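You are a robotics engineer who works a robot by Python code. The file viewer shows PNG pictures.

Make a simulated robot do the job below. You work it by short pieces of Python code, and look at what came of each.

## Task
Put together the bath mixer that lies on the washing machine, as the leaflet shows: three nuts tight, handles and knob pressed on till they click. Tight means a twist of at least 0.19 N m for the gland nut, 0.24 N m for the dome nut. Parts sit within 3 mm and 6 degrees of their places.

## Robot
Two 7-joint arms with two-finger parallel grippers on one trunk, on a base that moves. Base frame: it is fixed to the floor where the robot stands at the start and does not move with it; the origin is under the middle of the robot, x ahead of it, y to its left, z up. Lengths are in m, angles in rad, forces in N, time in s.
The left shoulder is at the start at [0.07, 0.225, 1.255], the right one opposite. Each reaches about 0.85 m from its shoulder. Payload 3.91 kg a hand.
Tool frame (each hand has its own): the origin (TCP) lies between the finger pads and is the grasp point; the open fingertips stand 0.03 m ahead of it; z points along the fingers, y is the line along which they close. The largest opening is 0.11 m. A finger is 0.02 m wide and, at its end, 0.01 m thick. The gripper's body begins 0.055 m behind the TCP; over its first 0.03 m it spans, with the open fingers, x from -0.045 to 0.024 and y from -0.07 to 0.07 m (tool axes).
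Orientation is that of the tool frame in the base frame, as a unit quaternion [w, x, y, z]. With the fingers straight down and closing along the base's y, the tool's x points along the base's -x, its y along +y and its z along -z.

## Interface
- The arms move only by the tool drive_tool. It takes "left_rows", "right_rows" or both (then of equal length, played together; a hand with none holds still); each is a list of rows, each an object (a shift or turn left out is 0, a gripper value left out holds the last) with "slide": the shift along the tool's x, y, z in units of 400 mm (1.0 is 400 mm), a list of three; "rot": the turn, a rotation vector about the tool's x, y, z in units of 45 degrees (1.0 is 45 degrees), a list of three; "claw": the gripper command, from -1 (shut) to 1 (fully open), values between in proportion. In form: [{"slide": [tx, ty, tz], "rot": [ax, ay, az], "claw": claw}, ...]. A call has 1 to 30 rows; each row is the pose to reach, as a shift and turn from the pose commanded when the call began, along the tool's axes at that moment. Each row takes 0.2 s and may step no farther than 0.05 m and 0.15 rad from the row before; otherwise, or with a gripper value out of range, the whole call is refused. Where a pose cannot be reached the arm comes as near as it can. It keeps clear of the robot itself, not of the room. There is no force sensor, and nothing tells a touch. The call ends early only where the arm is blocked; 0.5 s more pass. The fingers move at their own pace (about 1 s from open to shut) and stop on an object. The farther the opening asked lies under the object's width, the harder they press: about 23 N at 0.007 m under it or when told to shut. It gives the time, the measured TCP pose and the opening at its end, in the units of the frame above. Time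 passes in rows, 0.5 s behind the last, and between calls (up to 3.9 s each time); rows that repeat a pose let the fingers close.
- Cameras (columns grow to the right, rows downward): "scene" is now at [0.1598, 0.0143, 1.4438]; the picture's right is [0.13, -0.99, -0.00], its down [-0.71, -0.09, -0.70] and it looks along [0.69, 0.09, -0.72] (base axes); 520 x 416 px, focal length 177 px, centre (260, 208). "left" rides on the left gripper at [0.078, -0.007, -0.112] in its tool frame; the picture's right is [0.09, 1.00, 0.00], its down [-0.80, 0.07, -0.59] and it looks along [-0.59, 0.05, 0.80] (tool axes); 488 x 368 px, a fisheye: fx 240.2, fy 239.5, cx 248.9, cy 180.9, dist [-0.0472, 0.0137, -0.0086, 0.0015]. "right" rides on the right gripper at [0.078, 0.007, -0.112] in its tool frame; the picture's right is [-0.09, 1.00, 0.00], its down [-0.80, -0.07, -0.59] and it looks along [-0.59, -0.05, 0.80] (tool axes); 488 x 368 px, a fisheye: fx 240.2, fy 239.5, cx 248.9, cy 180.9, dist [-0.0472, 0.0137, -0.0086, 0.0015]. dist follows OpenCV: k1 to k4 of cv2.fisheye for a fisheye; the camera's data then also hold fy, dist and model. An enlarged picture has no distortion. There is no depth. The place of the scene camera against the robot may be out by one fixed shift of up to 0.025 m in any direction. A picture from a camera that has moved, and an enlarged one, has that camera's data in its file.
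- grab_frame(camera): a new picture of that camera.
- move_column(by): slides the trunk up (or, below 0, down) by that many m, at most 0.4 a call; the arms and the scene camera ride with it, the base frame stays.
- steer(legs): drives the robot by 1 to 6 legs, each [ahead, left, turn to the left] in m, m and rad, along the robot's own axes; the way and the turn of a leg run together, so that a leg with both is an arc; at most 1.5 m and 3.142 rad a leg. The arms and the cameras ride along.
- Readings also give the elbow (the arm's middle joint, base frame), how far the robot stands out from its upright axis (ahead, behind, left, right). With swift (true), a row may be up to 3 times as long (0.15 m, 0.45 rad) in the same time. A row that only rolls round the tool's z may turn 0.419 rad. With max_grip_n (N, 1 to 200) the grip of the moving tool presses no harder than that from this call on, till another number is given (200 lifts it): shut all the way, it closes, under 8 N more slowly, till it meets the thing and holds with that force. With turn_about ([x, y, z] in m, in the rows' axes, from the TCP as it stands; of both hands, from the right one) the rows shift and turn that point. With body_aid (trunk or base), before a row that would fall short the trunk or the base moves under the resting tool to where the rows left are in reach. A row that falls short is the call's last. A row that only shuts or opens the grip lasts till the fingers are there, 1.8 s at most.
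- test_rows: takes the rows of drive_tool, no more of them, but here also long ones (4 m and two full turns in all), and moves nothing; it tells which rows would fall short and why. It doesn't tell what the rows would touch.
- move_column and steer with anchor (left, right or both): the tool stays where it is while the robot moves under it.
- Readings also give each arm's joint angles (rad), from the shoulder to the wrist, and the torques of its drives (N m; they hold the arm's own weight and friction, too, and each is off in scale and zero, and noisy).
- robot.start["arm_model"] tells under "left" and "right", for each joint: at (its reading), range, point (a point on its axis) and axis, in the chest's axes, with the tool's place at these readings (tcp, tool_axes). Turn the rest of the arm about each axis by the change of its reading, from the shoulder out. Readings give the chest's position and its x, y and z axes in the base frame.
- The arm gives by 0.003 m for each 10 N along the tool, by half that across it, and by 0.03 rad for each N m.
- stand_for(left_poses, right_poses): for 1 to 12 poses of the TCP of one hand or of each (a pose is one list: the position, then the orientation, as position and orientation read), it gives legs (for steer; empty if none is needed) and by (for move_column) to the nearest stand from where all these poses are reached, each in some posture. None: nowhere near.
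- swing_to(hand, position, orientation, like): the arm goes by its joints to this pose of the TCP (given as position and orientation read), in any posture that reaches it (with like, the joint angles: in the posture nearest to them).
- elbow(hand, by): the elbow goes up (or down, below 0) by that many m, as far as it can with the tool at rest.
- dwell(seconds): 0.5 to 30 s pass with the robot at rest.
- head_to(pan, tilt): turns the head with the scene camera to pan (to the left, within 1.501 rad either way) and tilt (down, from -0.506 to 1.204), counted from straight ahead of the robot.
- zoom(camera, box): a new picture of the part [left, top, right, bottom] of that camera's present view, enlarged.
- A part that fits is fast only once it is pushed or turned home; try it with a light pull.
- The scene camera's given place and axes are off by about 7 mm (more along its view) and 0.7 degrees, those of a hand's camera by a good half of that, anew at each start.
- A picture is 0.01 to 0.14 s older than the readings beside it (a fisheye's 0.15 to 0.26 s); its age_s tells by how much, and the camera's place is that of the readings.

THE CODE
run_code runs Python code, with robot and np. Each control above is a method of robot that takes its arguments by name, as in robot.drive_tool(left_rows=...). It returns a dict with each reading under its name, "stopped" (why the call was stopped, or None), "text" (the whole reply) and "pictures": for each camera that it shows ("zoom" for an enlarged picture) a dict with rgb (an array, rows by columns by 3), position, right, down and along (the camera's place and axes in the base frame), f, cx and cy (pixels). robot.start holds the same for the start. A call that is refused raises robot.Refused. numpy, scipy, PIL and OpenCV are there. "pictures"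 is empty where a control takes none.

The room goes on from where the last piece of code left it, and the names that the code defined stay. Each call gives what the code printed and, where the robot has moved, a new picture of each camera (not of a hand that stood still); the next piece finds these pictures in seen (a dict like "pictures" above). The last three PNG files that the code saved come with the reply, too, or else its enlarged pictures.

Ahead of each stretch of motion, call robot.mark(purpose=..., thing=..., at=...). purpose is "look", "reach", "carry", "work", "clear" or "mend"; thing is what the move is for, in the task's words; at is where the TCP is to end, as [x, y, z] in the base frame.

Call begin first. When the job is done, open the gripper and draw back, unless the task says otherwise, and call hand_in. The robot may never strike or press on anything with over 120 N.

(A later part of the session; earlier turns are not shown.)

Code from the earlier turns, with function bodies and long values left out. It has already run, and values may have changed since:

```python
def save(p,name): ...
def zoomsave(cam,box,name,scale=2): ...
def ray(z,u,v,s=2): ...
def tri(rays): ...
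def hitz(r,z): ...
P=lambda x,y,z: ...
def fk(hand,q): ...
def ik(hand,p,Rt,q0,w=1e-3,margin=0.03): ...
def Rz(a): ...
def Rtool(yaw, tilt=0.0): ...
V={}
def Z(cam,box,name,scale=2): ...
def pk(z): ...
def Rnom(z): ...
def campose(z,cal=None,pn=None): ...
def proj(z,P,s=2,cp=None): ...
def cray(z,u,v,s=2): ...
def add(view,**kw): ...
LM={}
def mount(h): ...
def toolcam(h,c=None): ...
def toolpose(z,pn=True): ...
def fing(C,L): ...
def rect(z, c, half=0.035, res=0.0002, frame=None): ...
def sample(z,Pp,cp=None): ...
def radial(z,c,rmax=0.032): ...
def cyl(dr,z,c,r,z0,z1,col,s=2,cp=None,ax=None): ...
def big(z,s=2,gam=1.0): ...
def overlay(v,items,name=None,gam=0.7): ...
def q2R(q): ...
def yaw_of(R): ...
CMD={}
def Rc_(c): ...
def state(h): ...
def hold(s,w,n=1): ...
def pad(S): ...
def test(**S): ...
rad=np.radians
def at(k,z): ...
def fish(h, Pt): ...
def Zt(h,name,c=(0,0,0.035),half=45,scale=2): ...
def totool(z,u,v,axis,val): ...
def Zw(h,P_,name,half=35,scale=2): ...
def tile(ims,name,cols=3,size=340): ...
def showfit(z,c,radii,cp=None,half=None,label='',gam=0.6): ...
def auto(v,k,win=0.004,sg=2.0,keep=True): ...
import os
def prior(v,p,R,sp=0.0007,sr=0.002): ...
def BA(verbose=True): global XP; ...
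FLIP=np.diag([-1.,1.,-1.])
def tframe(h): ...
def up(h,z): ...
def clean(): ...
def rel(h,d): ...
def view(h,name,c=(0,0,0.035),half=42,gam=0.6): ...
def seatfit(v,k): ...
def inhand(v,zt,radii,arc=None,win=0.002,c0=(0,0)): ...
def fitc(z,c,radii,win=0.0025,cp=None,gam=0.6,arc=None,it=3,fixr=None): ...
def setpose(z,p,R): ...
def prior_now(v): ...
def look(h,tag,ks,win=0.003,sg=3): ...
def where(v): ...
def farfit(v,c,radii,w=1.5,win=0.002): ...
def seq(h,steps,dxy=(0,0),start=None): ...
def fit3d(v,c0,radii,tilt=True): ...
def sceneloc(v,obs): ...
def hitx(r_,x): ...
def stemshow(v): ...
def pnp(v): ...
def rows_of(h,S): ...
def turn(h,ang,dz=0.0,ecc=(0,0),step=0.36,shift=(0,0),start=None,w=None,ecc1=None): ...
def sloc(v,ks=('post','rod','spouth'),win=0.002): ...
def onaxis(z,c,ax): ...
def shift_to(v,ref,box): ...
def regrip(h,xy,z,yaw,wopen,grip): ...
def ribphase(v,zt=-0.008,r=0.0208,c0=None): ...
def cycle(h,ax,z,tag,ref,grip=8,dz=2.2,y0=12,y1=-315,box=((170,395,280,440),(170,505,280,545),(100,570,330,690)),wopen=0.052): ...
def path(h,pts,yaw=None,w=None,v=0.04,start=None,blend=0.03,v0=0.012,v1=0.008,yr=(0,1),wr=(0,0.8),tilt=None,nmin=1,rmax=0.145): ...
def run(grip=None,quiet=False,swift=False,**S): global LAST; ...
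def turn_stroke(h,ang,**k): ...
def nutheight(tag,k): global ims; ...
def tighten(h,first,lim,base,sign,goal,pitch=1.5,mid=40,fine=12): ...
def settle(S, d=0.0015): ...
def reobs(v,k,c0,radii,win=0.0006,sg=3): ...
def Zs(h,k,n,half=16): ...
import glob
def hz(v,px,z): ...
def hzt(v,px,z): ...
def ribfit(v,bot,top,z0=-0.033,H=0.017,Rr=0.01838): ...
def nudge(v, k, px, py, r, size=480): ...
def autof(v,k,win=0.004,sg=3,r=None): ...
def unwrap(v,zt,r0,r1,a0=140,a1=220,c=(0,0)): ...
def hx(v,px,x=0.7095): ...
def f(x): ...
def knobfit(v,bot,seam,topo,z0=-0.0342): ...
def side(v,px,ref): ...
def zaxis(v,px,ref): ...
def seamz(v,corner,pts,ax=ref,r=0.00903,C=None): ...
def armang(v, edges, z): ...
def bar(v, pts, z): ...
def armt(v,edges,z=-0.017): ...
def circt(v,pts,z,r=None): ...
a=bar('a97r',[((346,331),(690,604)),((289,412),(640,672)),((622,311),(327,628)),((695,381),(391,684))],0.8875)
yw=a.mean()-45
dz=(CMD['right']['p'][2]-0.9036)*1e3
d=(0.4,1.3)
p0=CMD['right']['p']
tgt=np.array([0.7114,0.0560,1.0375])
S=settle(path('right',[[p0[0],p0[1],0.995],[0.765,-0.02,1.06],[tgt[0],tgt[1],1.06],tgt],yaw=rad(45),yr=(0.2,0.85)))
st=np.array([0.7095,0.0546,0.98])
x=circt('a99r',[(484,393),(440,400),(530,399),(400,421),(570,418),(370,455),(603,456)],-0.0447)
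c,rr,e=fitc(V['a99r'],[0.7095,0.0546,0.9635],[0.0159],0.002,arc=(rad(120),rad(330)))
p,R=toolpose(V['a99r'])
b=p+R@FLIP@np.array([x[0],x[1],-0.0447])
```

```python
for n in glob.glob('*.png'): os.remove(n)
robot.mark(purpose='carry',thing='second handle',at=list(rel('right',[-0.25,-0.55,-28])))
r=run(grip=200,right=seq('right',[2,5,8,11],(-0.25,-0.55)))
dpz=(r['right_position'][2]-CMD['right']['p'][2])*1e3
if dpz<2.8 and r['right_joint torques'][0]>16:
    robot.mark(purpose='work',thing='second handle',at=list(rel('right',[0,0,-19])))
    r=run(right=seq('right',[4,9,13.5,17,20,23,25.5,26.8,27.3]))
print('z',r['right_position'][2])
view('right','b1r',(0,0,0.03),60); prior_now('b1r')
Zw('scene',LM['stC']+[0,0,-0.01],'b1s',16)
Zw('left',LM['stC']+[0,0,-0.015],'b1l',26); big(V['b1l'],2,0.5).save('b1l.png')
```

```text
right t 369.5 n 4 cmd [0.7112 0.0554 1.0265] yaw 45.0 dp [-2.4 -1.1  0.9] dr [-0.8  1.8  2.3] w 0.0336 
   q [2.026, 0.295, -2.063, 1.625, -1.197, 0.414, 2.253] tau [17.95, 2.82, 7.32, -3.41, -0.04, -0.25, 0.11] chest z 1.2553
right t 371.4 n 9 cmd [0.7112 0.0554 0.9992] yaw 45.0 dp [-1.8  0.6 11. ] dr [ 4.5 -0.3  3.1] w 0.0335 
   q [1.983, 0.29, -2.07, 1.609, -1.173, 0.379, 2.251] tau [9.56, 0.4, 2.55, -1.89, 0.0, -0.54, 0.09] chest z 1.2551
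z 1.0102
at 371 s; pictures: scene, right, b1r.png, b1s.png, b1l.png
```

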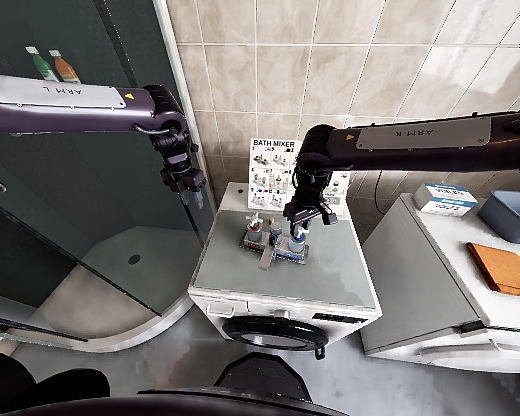

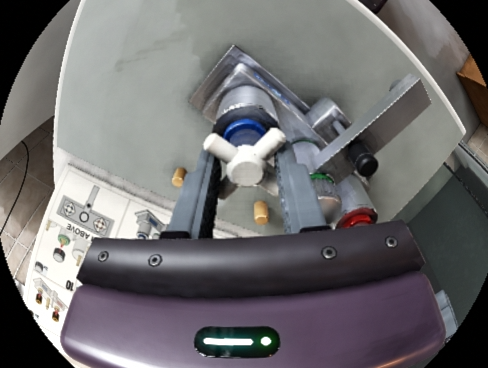

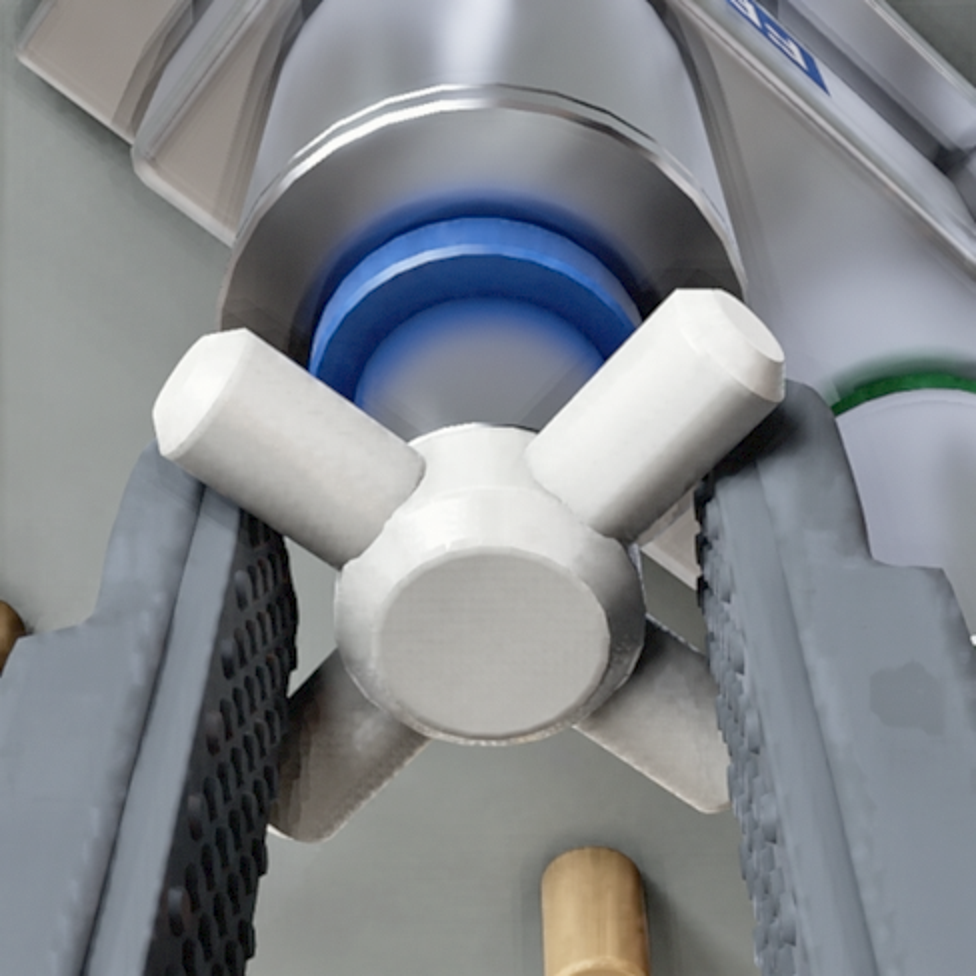

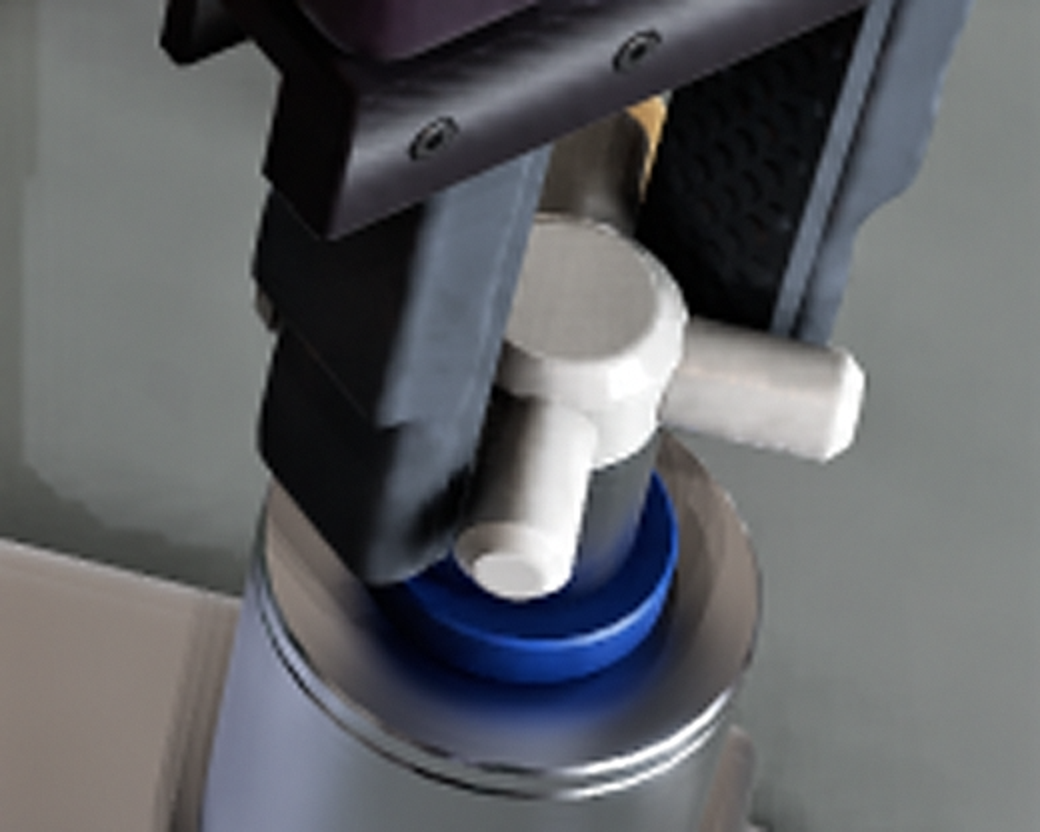

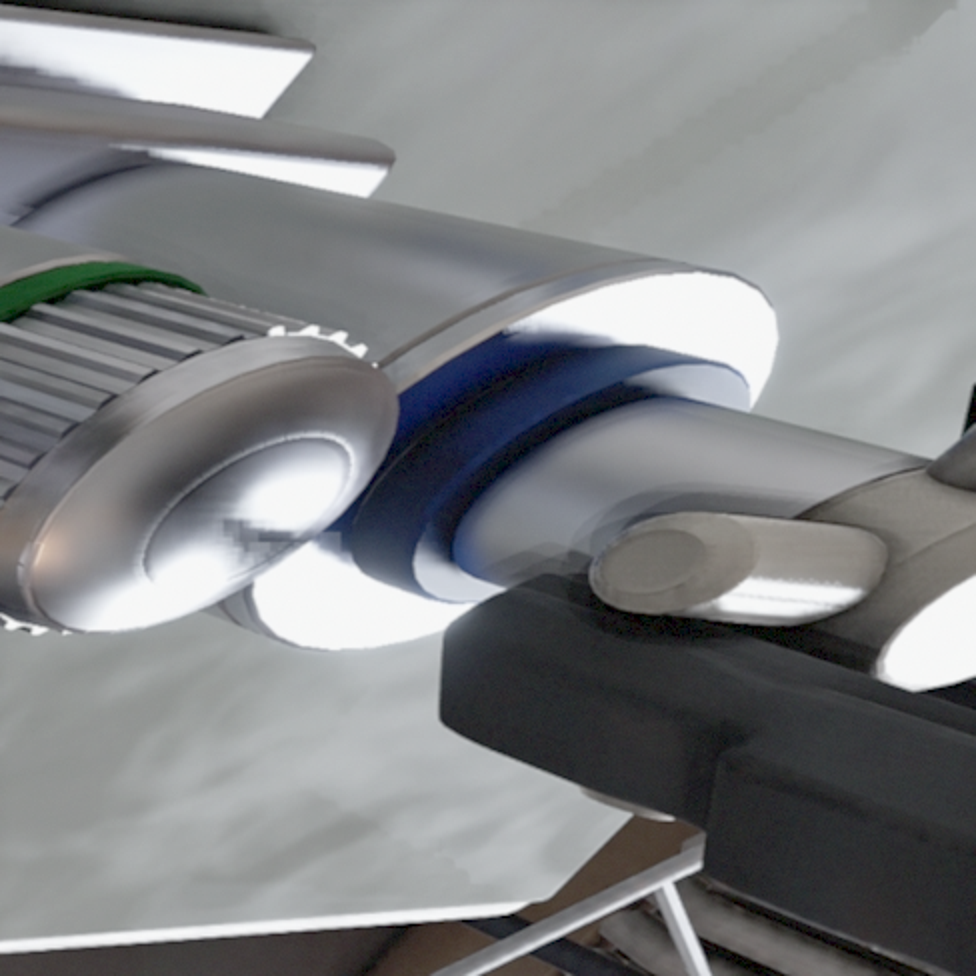

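```python
robot.mark(purpose='work',thing='second handle',at=list(rel('right',[0,0,9.5])))
r=run(right=seq('right',[-4.5,-8,-9.8,-10.8,-11.3]))
print('z',r['right_position'][2])
view('right','b2r',(0,0,0.03),60); prior_now('b2r')
Zw('scene',LM['stC']+[0,0,-0.01],'b2s',16)
Zw('left',LM['stC']+[0,0,-0.015],'b2l',26); big(V['b2l'],2,0.5).save('b2l.png')
```

```text
right t 372.5 n 5 cmd [0.7112 0.0554 1.0105] yaw 45.0 dp [-3.1 -0.9  0.5] dr [5.5 2.3 3.1] w 0.0335 
   q [2.0, 0.291, -2.084, 1.625, -1.161, 0.387, 2.264] tau [20.14, 3.06, 8.55, -3.42, -0.68, -0.06, 0.16] chest z 1.2566
z 1.011
at 373 s; pictures: scene, b2r.png, b2s.png, b2l.png
```

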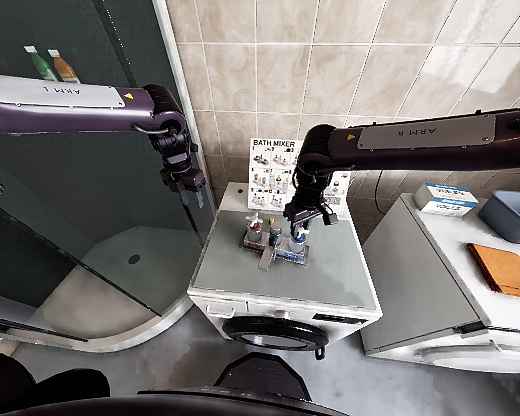

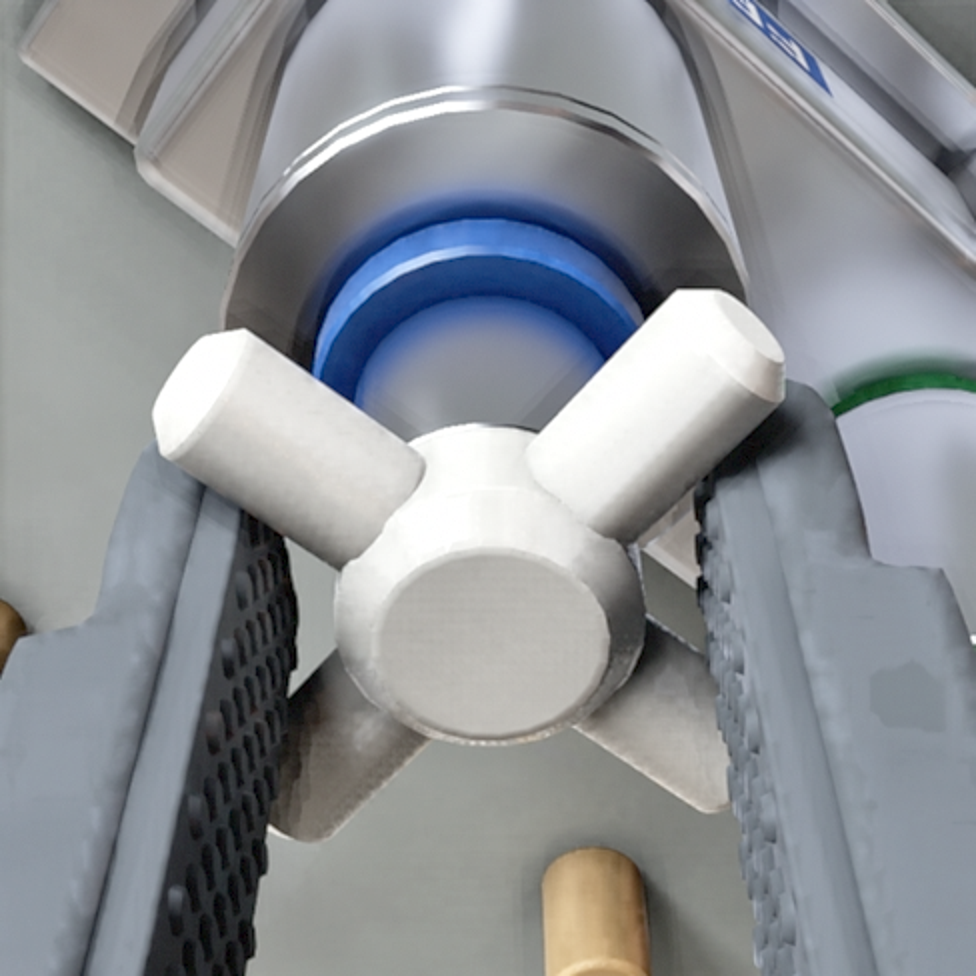

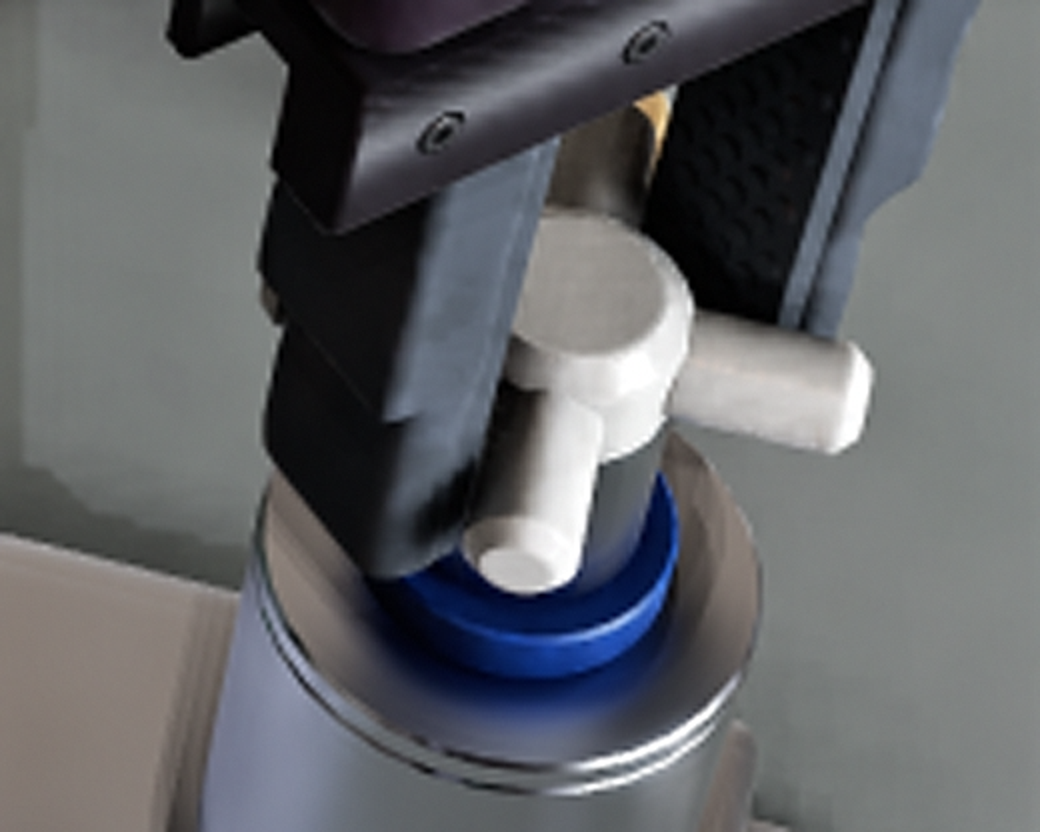

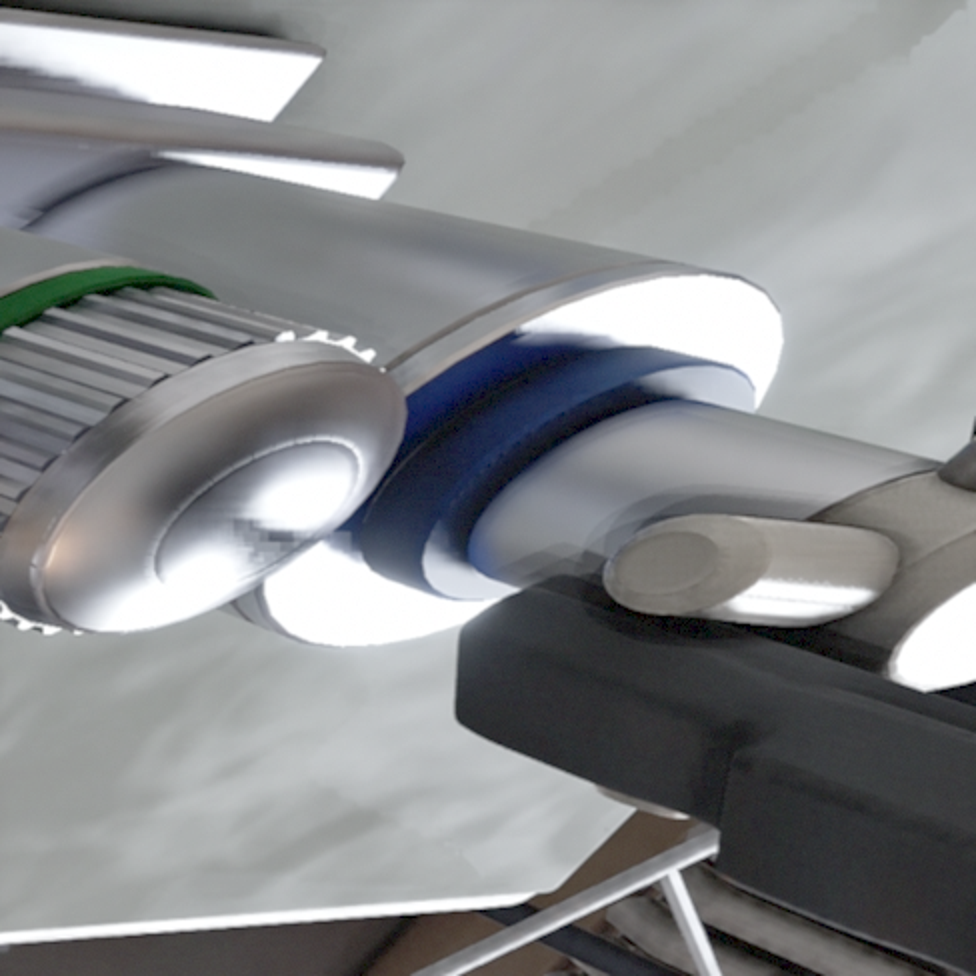

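```python
for n in glob.glob('*.png'): os.remove(n)
S=hold(seq('right',[2.0])[0],0.05); S+=hold(S[-1],0.05)
p0=CMD['right']['p']
tgt=np.array([0.68,-0.09,1.13])
S2=path('right',[[p0[0],p0[1],1.085],tgt],w=0.08,start=S[-1],wr=(0.3,0.9),blend=0.03)
S=settle(S+S2); print(len(S)); test(right=S)
robot.mark(purpose='clear',thing='second handle',at=list(tgt))
r=run(right=S)
Zw('scene',[0.69,0.1295,0.95],'f1s',42)
Zw('left',[0.70,0.14,0.95],'f1l',85); big(V['f1l'],2,0.6).save('f1l.png')
```

```text
12
every row is in reach
right t 376.1 n 12 cmd [ 0.68 -0.09  1.13] yaw 45.0 dp [-1.5 -0.8  1.7] dr [ 0.8 -1.8  3.1] w 0.0794 
   q [2.473, 0.693, -2.238, 1.965, -1.295, 0.592, 2.079] tau [13.86, -2.42, 6.52, -4.73, -0.1, -0.11, 0.11] chest z 1.2559
at 376 s; pictures: scene, right, f1s.png, f1l.png
```

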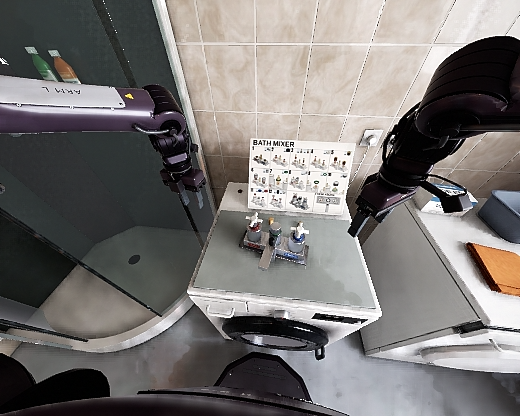

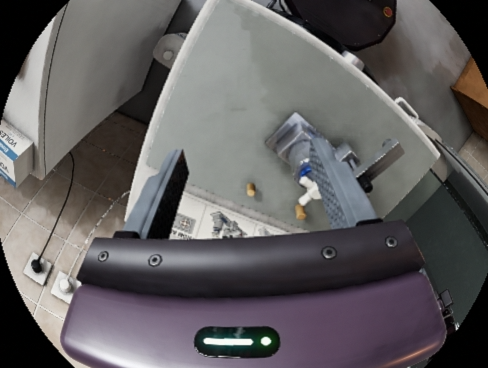

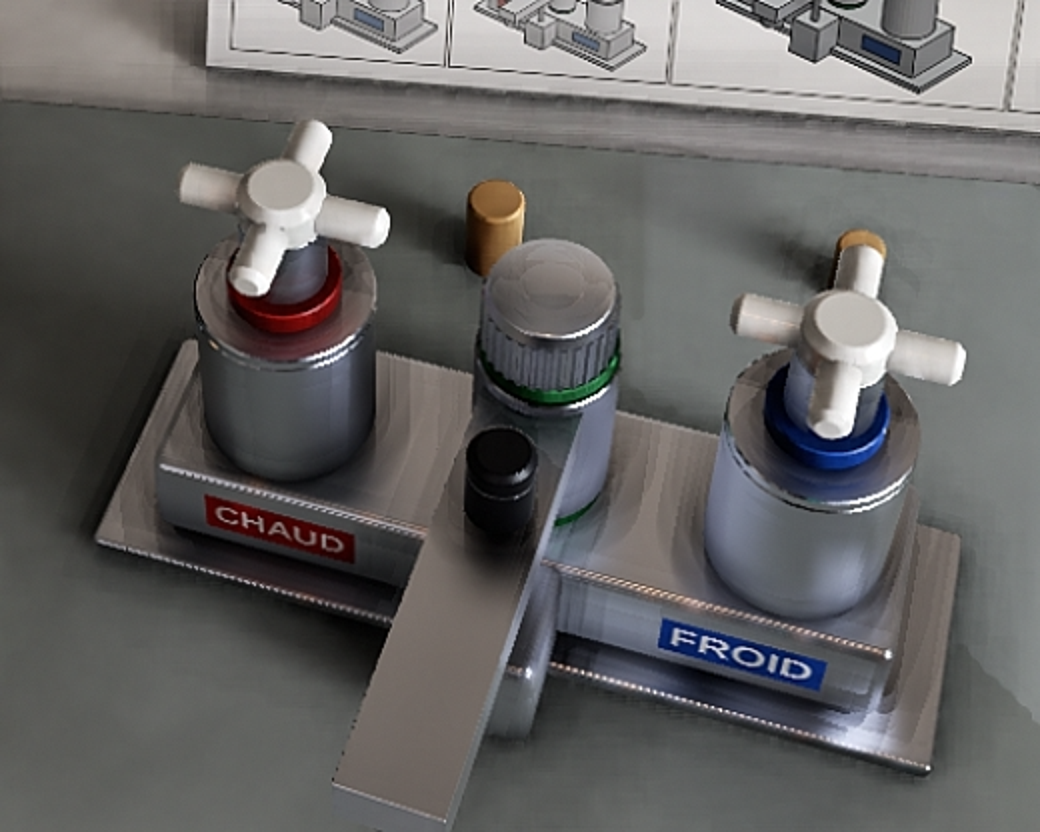

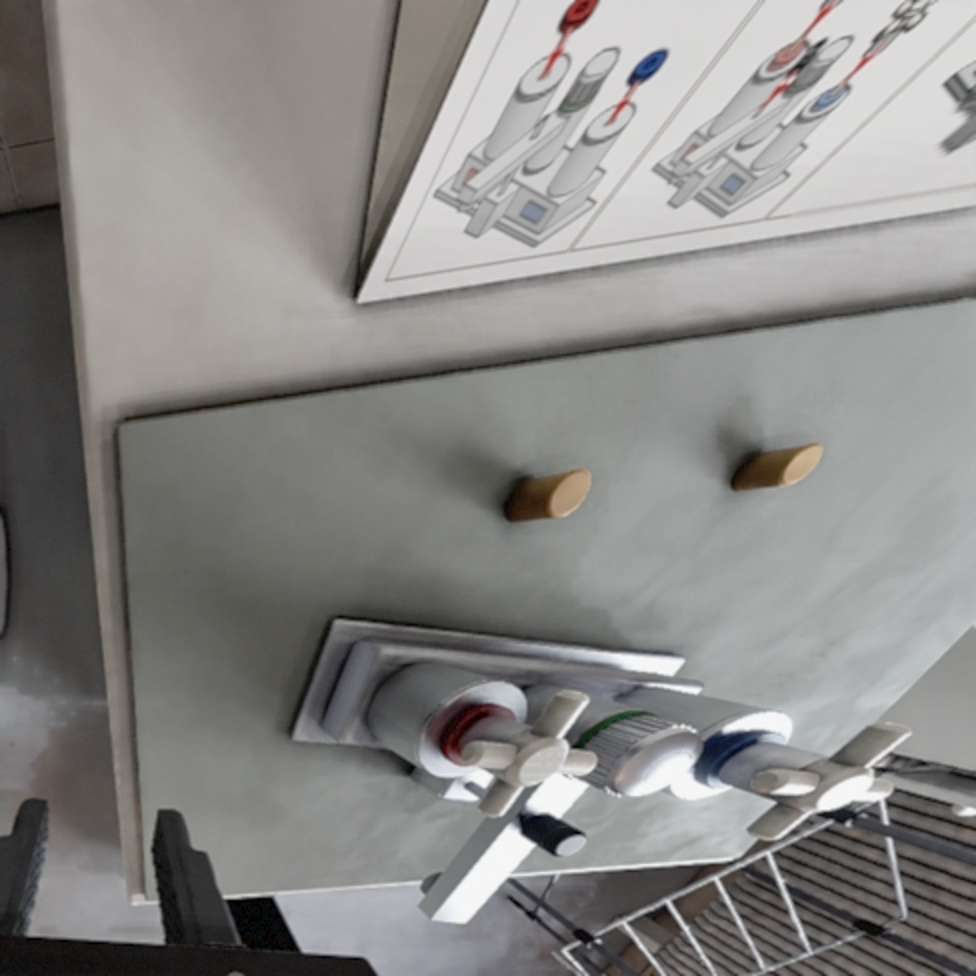

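```python
def ang(v,a,b,z):
    A,B=hz(v,a,z),hz(v,b,z); return round((np.degrees(np.arctan2(*(B-A)[[1,0]]))+45)%90-45,1)
print('body',ang('f1s',(98,541),(930,772),0.864))
print('hot',ang('f1s',(183,182),(382,228),0.992),ang('f1s',(316,132),(250,281),0.992))
print('cold',ang('f1s',(736,315),(960,366),0.992),ang('f1s',(861,256),(831,423),0.992))
print('spout',ang('f1s',(585,415),(447,822),0.954),ang('f1s',(472,425),(333,786),0.954))
print('tops',hx('f1s',(279,183))*1e3,hx('f1s',(849,317))*1e3,'knob',hx('f1s',(502,453),0.6593)*1e3)
Zw('left',LM['rod'],'f2l',22); big(V['f2l'],2,0.4).save('f2l.png')
Zw('left',LM['stC']+[0,0,-0.015],'f3l',26); big(V['f3l'],2,0.5).save('f3l.png')
Zw('left',LM['stH']+[0,0,-0.01],'f4l',34); big(V['f4l'],2,0.5).save('f4l.png')
os.remove('f1s.png'); os.remove('f1l.png')
```

```text
body 0.0
hot 0.5 0.1
cold 0.8 0.8
spout -2.0 -2.2
tops [709.5    204.1981 999.8139] [ 709.5      54.1286 1000.0321] knob [659.3    129.1965 978.3403]
at 376 s; pictures: f2l.png, f3l.png, f4l.png
```

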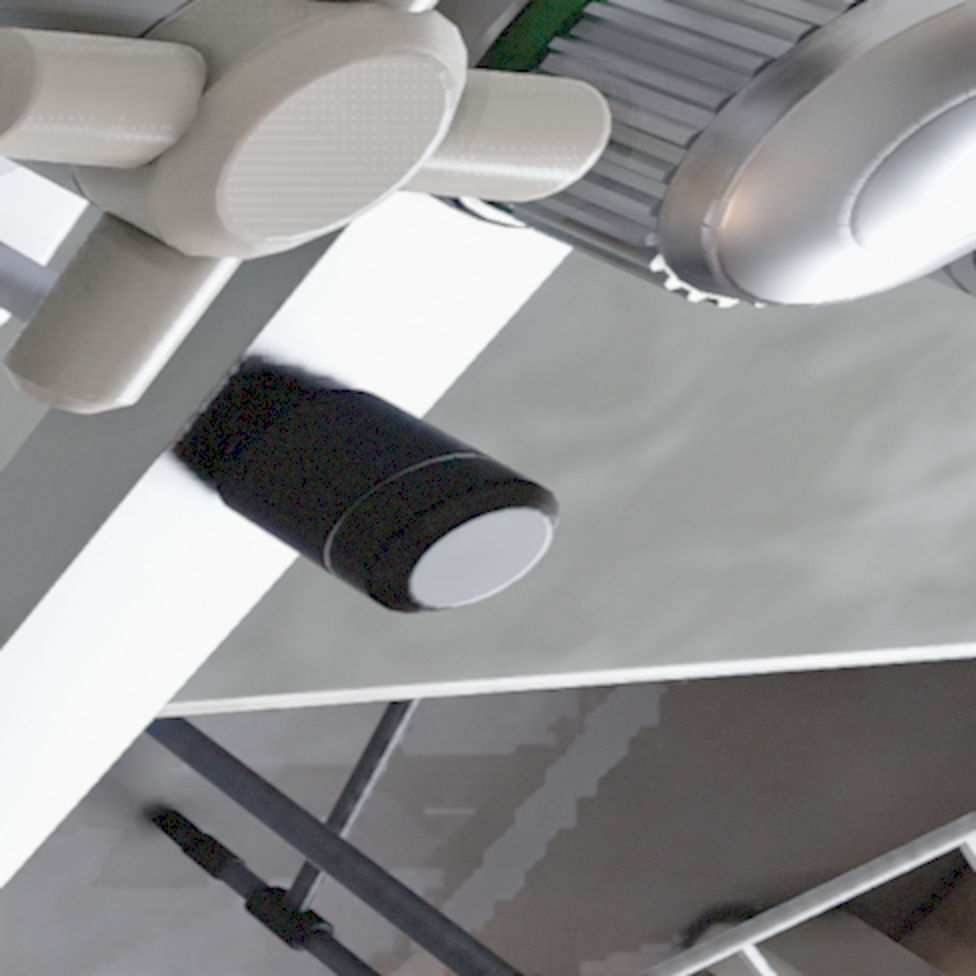

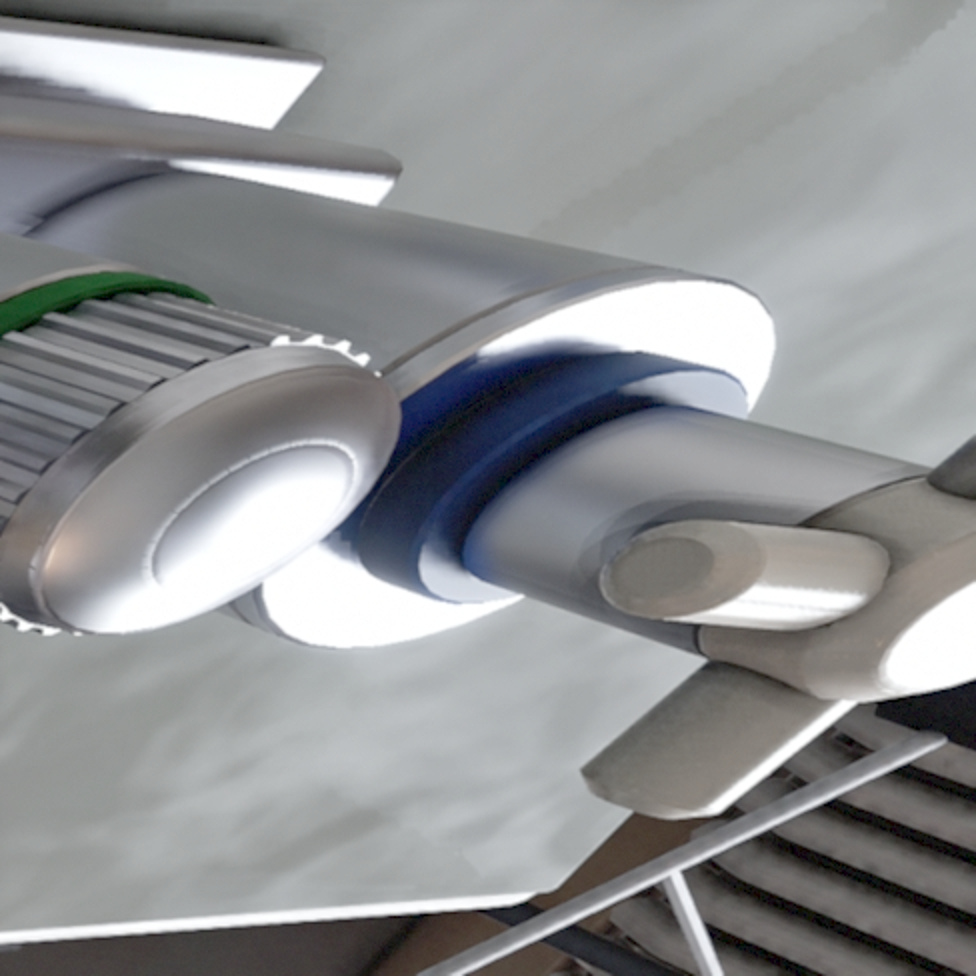

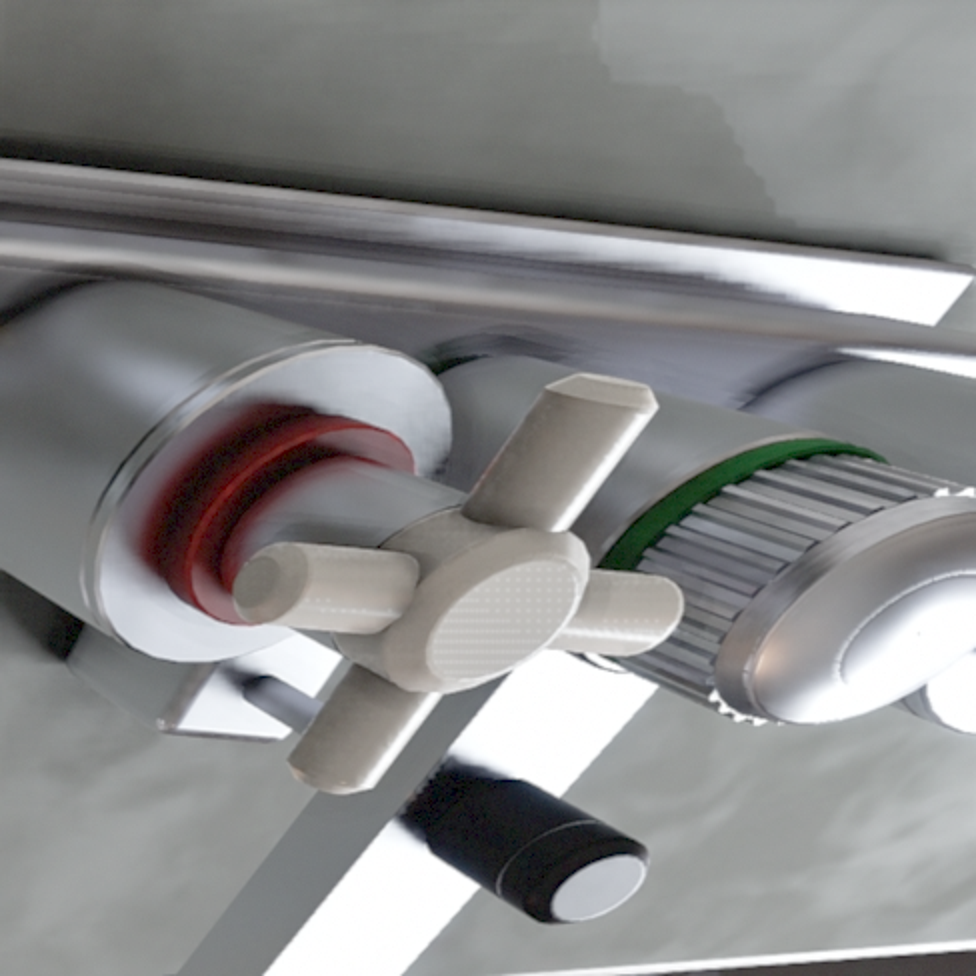

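Request:
hand_in()

```text
Handed in.
```

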